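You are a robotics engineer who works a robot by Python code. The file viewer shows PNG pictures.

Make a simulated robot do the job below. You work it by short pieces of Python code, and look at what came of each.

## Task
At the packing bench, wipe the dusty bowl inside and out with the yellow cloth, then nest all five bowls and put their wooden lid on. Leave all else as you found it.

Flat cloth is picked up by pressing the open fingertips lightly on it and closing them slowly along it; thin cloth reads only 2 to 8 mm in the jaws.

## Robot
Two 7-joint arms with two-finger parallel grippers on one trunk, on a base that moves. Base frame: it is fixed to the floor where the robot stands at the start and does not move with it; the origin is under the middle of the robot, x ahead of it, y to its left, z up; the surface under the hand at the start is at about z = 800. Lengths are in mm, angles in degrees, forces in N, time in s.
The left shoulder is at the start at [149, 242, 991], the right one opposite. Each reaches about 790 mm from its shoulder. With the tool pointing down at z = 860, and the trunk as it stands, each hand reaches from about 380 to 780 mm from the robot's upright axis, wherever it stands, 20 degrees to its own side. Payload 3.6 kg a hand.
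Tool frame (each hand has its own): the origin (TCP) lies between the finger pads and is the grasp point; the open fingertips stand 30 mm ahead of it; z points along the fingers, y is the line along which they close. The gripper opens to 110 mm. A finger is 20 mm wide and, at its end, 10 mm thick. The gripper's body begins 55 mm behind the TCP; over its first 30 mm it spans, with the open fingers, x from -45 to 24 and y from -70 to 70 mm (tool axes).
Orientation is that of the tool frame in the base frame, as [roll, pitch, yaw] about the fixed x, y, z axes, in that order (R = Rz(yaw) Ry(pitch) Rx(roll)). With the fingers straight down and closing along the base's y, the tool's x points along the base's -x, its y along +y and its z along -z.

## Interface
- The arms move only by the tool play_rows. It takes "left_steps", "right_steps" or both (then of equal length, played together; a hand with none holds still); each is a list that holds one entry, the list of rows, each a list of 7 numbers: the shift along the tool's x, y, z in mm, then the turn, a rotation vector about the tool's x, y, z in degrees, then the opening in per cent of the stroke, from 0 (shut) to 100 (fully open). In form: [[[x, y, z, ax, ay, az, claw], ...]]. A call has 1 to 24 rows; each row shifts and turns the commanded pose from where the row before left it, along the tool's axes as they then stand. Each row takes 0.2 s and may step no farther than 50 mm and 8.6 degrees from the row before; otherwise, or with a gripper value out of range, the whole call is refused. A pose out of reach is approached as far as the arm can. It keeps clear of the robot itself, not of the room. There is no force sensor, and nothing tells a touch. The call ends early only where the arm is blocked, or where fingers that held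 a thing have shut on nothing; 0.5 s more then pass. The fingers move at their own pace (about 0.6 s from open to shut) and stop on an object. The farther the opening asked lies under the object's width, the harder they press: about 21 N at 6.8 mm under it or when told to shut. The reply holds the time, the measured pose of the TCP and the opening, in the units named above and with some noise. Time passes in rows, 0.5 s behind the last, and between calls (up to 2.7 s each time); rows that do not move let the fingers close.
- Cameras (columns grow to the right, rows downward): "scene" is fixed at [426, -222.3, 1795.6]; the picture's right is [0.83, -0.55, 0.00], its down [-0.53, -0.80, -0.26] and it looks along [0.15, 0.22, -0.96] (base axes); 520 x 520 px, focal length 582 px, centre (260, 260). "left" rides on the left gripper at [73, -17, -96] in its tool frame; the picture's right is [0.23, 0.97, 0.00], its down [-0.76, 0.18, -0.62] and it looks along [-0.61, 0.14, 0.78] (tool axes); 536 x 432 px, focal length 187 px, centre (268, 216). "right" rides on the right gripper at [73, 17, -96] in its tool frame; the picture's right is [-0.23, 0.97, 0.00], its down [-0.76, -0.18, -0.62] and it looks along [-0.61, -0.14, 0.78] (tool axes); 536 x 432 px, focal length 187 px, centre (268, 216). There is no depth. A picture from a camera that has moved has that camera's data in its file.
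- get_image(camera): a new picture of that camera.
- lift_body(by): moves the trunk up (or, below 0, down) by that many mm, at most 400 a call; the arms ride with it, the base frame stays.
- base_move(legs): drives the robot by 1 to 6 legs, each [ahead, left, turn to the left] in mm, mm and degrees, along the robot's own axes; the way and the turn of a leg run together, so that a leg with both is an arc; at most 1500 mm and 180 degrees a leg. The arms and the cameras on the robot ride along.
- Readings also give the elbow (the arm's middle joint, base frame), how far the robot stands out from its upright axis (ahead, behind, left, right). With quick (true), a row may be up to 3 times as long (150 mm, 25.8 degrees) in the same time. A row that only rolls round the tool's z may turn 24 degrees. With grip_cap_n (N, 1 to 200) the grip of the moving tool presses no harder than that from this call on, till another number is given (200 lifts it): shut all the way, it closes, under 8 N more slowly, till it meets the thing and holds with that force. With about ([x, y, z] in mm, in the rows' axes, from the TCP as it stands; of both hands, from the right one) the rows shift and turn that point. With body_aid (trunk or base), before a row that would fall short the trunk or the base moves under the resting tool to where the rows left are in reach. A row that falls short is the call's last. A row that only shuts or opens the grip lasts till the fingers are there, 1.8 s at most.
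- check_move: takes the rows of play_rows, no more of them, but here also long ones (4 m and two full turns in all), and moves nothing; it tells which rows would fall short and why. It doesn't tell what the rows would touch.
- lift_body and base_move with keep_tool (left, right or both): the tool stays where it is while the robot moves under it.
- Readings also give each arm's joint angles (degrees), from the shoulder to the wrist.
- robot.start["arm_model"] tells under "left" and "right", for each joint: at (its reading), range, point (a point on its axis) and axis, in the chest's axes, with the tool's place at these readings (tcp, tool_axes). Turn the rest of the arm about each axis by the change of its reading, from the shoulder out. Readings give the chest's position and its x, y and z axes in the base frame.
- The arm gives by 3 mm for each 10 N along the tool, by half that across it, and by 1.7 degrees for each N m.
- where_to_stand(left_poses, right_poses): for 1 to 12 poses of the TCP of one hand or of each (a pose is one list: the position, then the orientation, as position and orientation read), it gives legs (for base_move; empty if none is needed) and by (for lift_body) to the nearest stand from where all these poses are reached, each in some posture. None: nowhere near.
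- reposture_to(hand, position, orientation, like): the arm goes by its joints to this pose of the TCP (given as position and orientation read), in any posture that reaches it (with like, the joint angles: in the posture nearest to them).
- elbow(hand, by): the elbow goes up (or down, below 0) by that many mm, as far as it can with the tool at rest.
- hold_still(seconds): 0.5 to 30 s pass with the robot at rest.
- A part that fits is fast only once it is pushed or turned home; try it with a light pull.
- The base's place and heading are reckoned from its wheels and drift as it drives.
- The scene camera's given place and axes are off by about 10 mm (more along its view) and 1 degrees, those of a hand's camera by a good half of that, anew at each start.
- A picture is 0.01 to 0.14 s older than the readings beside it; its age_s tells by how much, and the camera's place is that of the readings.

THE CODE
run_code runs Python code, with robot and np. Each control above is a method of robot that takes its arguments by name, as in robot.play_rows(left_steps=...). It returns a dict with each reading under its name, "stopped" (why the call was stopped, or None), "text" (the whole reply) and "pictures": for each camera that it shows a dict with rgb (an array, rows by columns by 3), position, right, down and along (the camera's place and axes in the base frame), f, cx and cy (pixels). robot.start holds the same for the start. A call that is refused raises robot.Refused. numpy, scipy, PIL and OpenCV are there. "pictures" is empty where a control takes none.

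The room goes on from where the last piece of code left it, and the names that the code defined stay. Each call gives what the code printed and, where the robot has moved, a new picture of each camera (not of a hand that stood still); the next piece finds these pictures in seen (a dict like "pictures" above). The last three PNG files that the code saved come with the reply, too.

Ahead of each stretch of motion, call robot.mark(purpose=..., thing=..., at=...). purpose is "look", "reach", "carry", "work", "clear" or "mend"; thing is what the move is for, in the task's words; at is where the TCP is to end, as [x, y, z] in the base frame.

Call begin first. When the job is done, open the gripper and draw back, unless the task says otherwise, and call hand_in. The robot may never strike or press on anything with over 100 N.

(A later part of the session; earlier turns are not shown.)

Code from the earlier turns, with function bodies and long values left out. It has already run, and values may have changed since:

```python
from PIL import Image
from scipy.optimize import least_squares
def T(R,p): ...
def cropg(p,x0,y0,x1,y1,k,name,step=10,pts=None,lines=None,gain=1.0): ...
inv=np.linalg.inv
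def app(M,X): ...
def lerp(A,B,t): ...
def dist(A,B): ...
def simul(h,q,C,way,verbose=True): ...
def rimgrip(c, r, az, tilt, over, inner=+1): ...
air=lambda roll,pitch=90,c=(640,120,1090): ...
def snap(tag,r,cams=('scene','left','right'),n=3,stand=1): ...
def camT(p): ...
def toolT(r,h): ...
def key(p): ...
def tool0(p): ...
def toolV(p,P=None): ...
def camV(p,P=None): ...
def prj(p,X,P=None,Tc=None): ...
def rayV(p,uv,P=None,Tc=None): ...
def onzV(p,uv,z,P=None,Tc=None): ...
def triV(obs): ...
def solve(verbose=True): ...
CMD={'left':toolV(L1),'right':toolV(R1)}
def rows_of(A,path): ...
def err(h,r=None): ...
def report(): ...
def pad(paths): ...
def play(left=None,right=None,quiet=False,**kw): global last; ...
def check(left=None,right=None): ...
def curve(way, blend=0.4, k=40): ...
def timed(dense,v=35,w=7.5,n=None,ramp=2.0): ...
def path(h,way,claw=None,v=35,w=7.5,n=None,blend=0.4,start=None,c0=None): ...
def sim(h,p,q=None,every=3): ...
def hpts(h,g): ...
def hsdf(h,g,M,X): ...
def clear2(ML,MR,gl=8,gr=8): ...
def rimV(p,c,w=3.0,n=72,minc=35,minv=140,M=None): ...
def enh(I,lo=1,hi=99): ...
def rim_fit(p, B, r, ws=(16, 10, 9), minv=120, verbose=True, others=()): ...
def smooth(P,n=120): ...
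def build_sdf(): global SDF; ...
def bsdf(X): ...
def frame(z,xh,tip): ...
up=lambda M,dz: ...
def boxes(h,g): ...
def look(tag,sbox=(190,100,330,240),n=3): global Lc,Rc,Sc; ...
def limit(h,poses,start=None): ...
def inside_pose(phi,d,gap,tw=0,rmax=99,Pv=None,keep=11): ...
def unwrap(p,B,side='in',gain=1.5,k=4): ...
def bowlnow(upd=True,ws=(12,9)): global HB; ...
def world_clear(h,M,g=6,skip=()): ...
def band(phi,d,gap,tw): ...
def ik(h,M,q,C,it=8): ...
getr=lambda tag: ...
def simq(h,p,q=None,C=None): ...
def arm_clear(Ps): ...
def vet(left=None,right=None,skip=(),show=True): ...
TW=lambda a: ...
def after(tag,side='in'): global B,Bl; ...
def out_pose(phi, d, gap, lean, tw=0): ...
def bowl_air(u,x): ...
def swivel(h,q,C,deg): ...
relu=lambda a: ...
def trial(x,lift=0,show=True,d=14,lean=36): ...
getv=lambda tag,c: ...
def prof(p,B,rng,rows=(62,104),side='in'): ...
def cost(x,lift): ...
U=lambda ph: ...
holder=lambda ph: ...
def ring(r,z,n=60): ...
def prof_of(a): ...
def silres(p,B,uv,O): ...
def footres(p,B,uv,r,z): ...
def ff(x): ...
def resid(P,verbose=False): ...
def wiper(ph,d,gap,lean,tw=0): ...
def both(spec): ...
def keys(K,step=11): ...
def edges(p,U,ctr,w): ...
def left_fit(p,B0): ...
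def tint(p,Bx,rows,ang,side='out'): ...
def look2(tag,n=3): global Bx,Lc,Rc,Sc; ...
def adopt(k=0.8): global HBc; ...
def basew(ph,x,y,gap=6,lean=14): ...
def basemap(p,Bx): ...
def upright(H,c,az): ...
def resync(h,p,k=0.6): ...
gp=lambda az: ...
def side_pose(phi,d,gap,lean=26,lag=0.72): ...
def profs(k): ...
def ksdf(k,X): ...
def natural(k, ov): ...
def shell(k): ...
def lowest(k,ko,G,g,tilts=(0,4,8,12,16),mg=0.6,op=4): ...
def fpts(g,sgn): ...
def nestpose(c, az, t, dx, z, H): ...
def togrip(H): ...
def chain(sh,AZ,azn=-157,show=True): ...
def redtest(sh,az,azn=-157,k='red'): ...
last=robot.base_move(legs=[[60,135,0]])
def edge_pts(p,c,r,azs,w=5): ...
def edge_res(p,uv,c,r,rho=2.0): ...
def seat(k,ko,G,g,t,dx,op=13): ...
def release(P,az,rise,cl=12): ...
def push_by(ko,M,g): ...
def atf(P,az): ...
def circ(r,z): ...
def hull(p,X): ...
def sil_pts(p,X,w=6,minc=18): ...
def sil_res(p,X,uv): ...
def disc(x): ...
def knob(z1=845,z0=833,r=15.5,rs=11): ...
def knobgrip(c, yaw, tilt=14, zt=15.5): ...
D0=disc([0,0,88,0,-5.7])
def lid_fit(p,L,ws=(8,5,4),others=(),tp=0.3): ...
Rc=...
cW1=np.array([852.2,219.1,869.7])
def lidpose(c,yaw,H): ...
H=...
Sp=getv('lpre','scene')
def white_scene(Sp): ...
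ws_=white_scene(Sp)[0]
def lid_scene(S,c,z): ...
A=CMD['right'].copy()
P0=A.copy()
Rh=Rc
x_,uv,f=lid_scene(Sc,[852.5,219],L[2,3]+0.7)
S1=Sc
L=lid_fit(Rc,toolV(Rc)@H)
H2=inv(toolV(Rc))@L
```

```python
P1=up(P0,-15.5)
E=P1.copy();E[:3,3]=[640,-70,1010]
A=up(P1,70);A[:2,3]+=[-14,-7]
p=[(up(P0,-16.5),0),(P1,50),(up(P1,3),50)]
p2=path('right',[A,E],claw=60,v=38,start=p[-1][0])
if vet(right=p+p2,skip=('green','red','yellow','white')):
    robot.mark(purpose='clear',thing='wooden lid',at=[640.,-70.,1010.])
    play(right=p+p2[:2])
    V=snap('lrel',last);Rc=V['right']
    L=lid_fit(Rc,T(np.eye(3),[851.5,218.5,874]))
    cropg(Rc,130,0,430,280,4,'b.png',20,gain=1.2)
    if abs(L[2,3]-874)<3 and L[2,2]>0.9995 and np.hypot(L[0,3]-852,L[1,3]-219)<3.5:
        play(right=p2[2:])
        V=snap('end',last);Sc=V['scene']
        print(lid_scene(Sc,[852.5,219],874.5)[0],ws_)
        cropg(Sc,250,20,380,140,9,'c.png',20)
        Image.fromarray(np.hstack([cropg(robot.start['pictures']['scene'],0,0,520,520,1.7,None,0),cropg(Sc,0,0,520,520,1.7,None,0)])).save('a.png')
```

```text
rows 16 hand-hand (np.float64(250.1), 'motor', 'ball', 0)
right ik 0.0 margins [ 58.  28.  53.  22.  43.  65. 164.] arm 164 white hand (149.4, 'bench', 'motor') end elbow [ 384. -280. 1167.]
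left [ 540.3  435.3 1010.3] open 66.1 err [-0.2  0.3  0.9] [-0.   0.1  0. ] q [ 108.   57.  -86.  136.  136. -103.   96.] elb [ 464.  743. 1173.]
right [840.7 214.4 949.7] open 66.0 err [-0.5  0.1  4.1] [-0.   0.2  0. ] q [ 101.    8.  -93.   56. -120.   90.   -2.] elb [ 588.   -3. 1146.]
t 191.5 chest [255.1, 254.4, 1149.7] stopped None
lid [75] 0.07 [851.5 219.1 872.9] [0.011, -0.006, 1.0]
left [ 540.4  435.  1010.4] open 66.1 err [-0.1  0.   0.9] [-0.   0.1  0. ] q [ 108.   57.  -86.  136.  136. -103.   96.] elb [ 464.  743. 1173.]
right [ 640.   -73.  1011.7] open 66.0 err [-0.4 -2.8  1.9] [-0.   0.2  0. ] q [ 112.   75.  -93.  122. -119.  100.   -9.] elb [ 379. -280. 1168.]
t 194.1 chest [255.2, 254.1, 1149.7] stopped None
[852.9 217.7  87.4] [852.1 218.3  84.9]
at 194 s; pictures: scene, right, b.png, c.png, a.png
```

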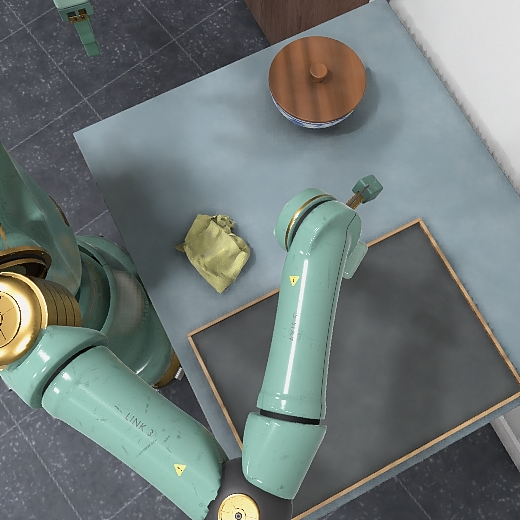

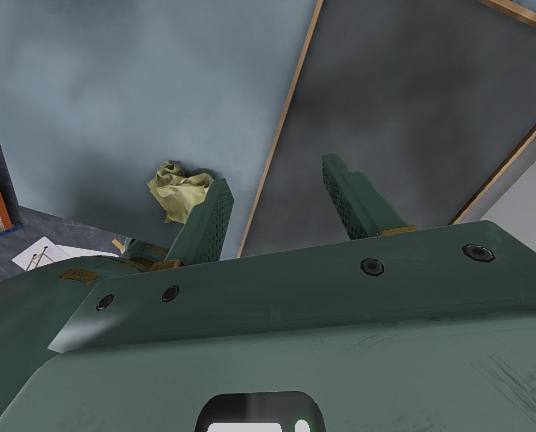

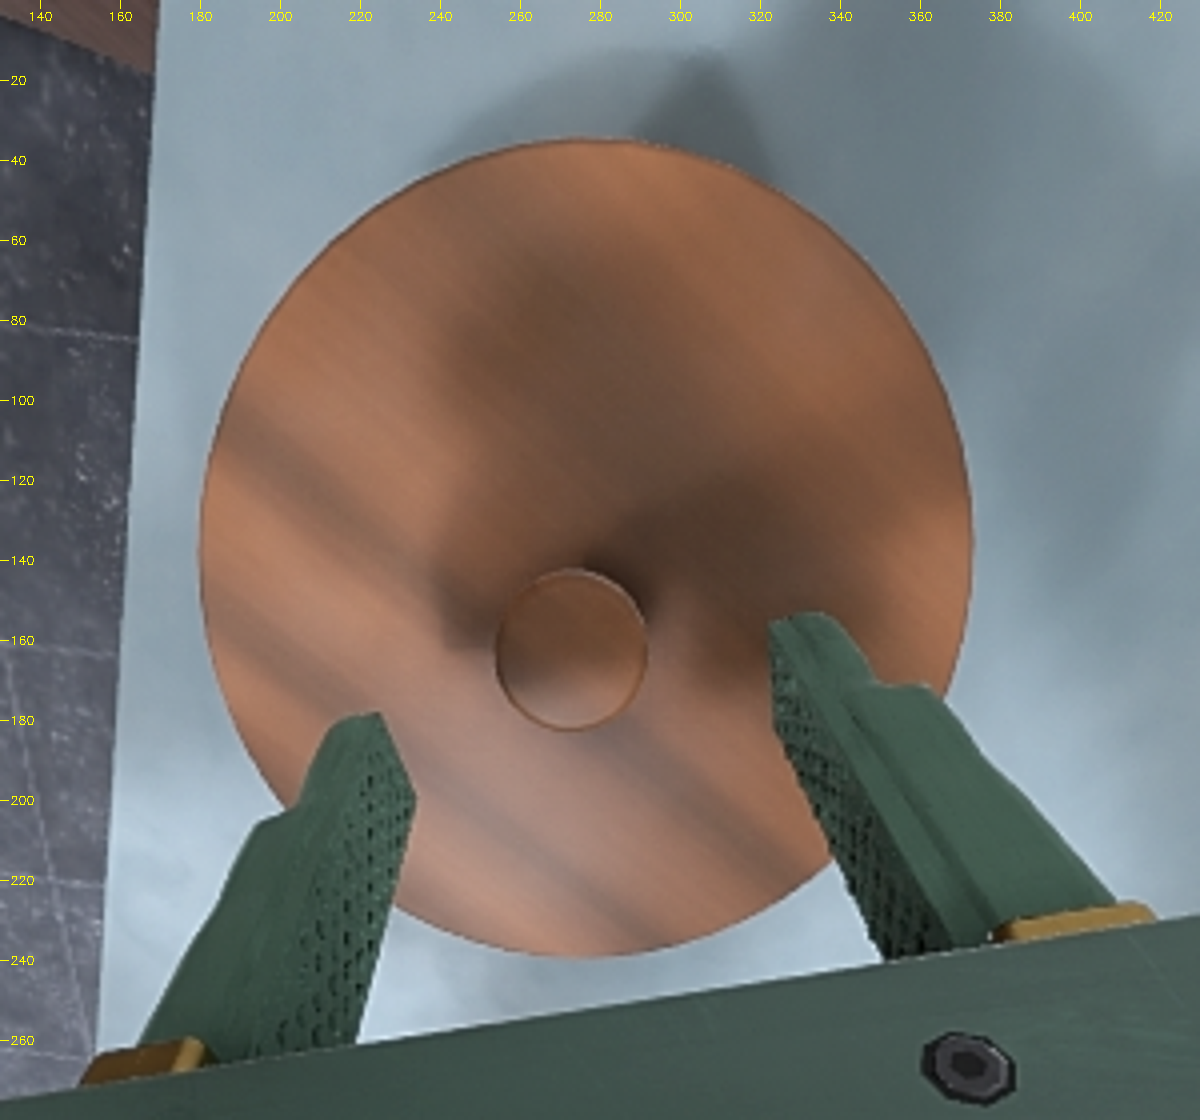

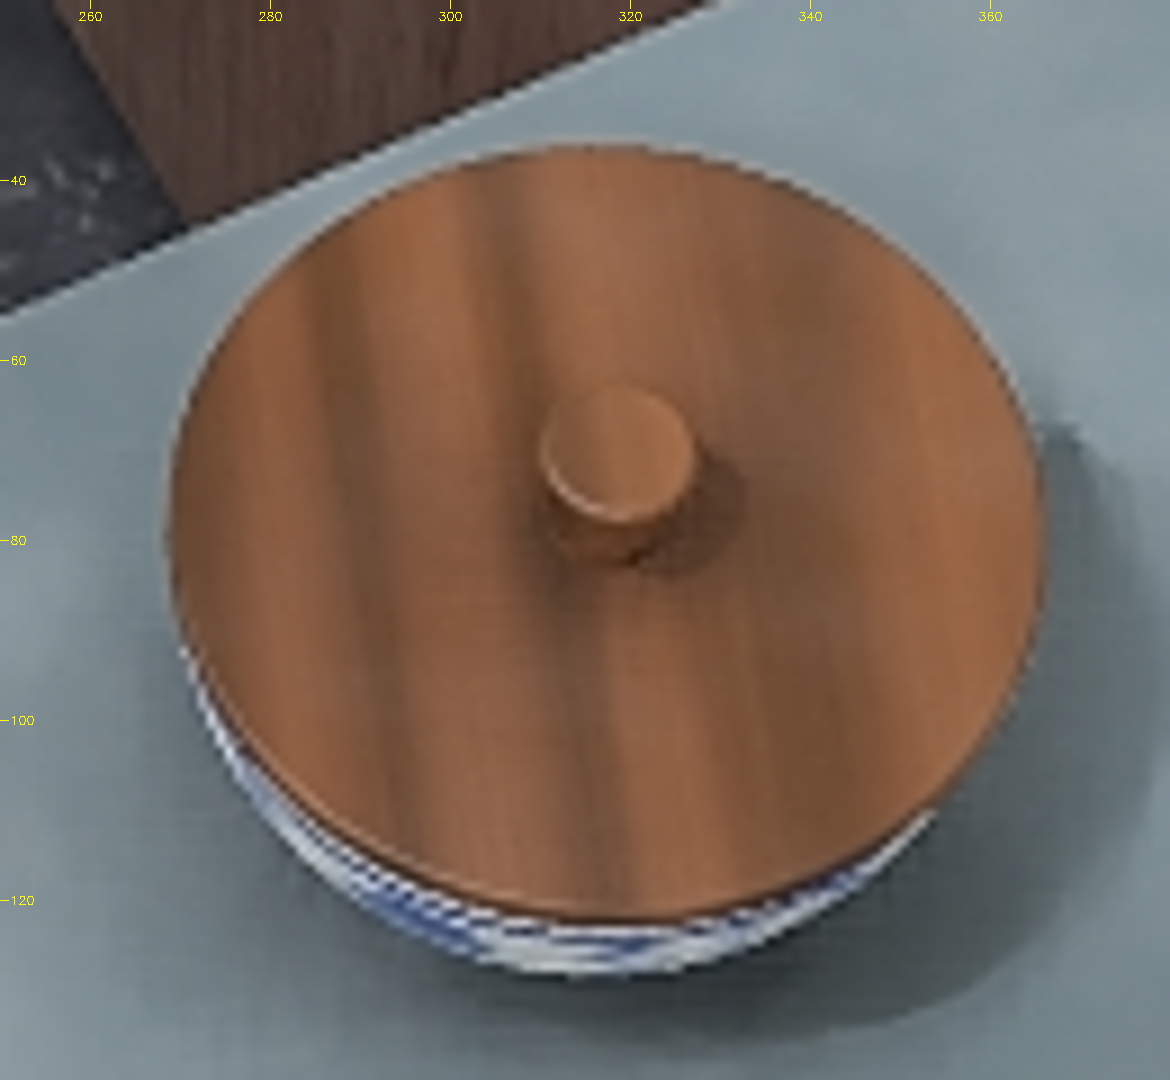

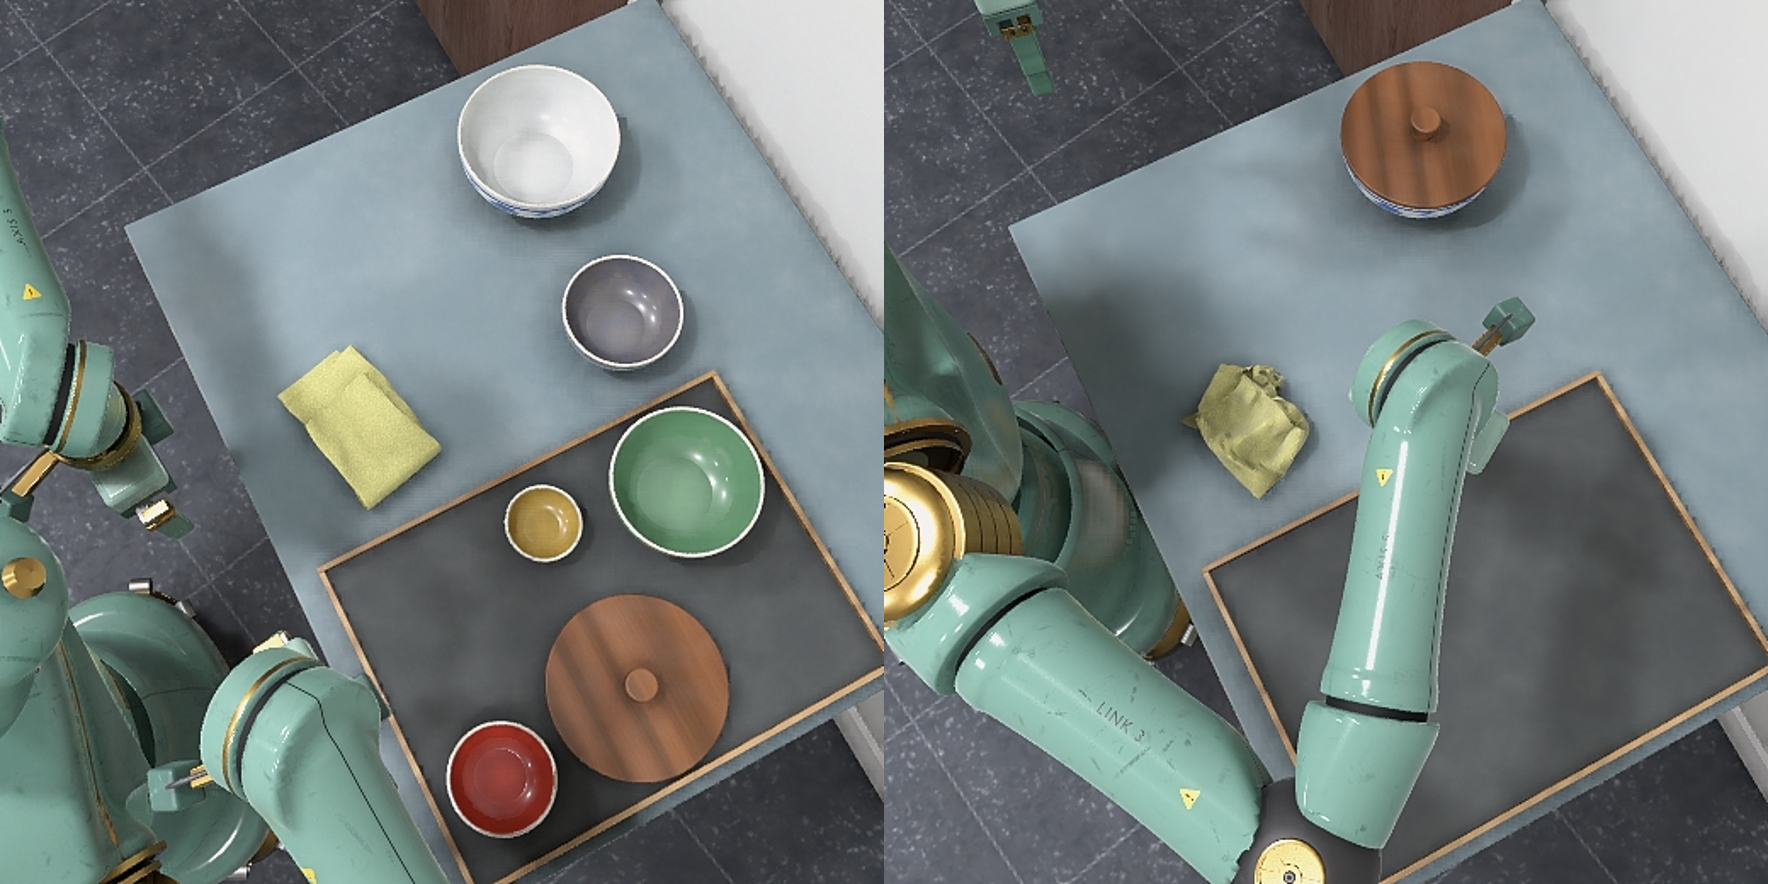

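Request:
hand_in()

```text
Handed in.
```

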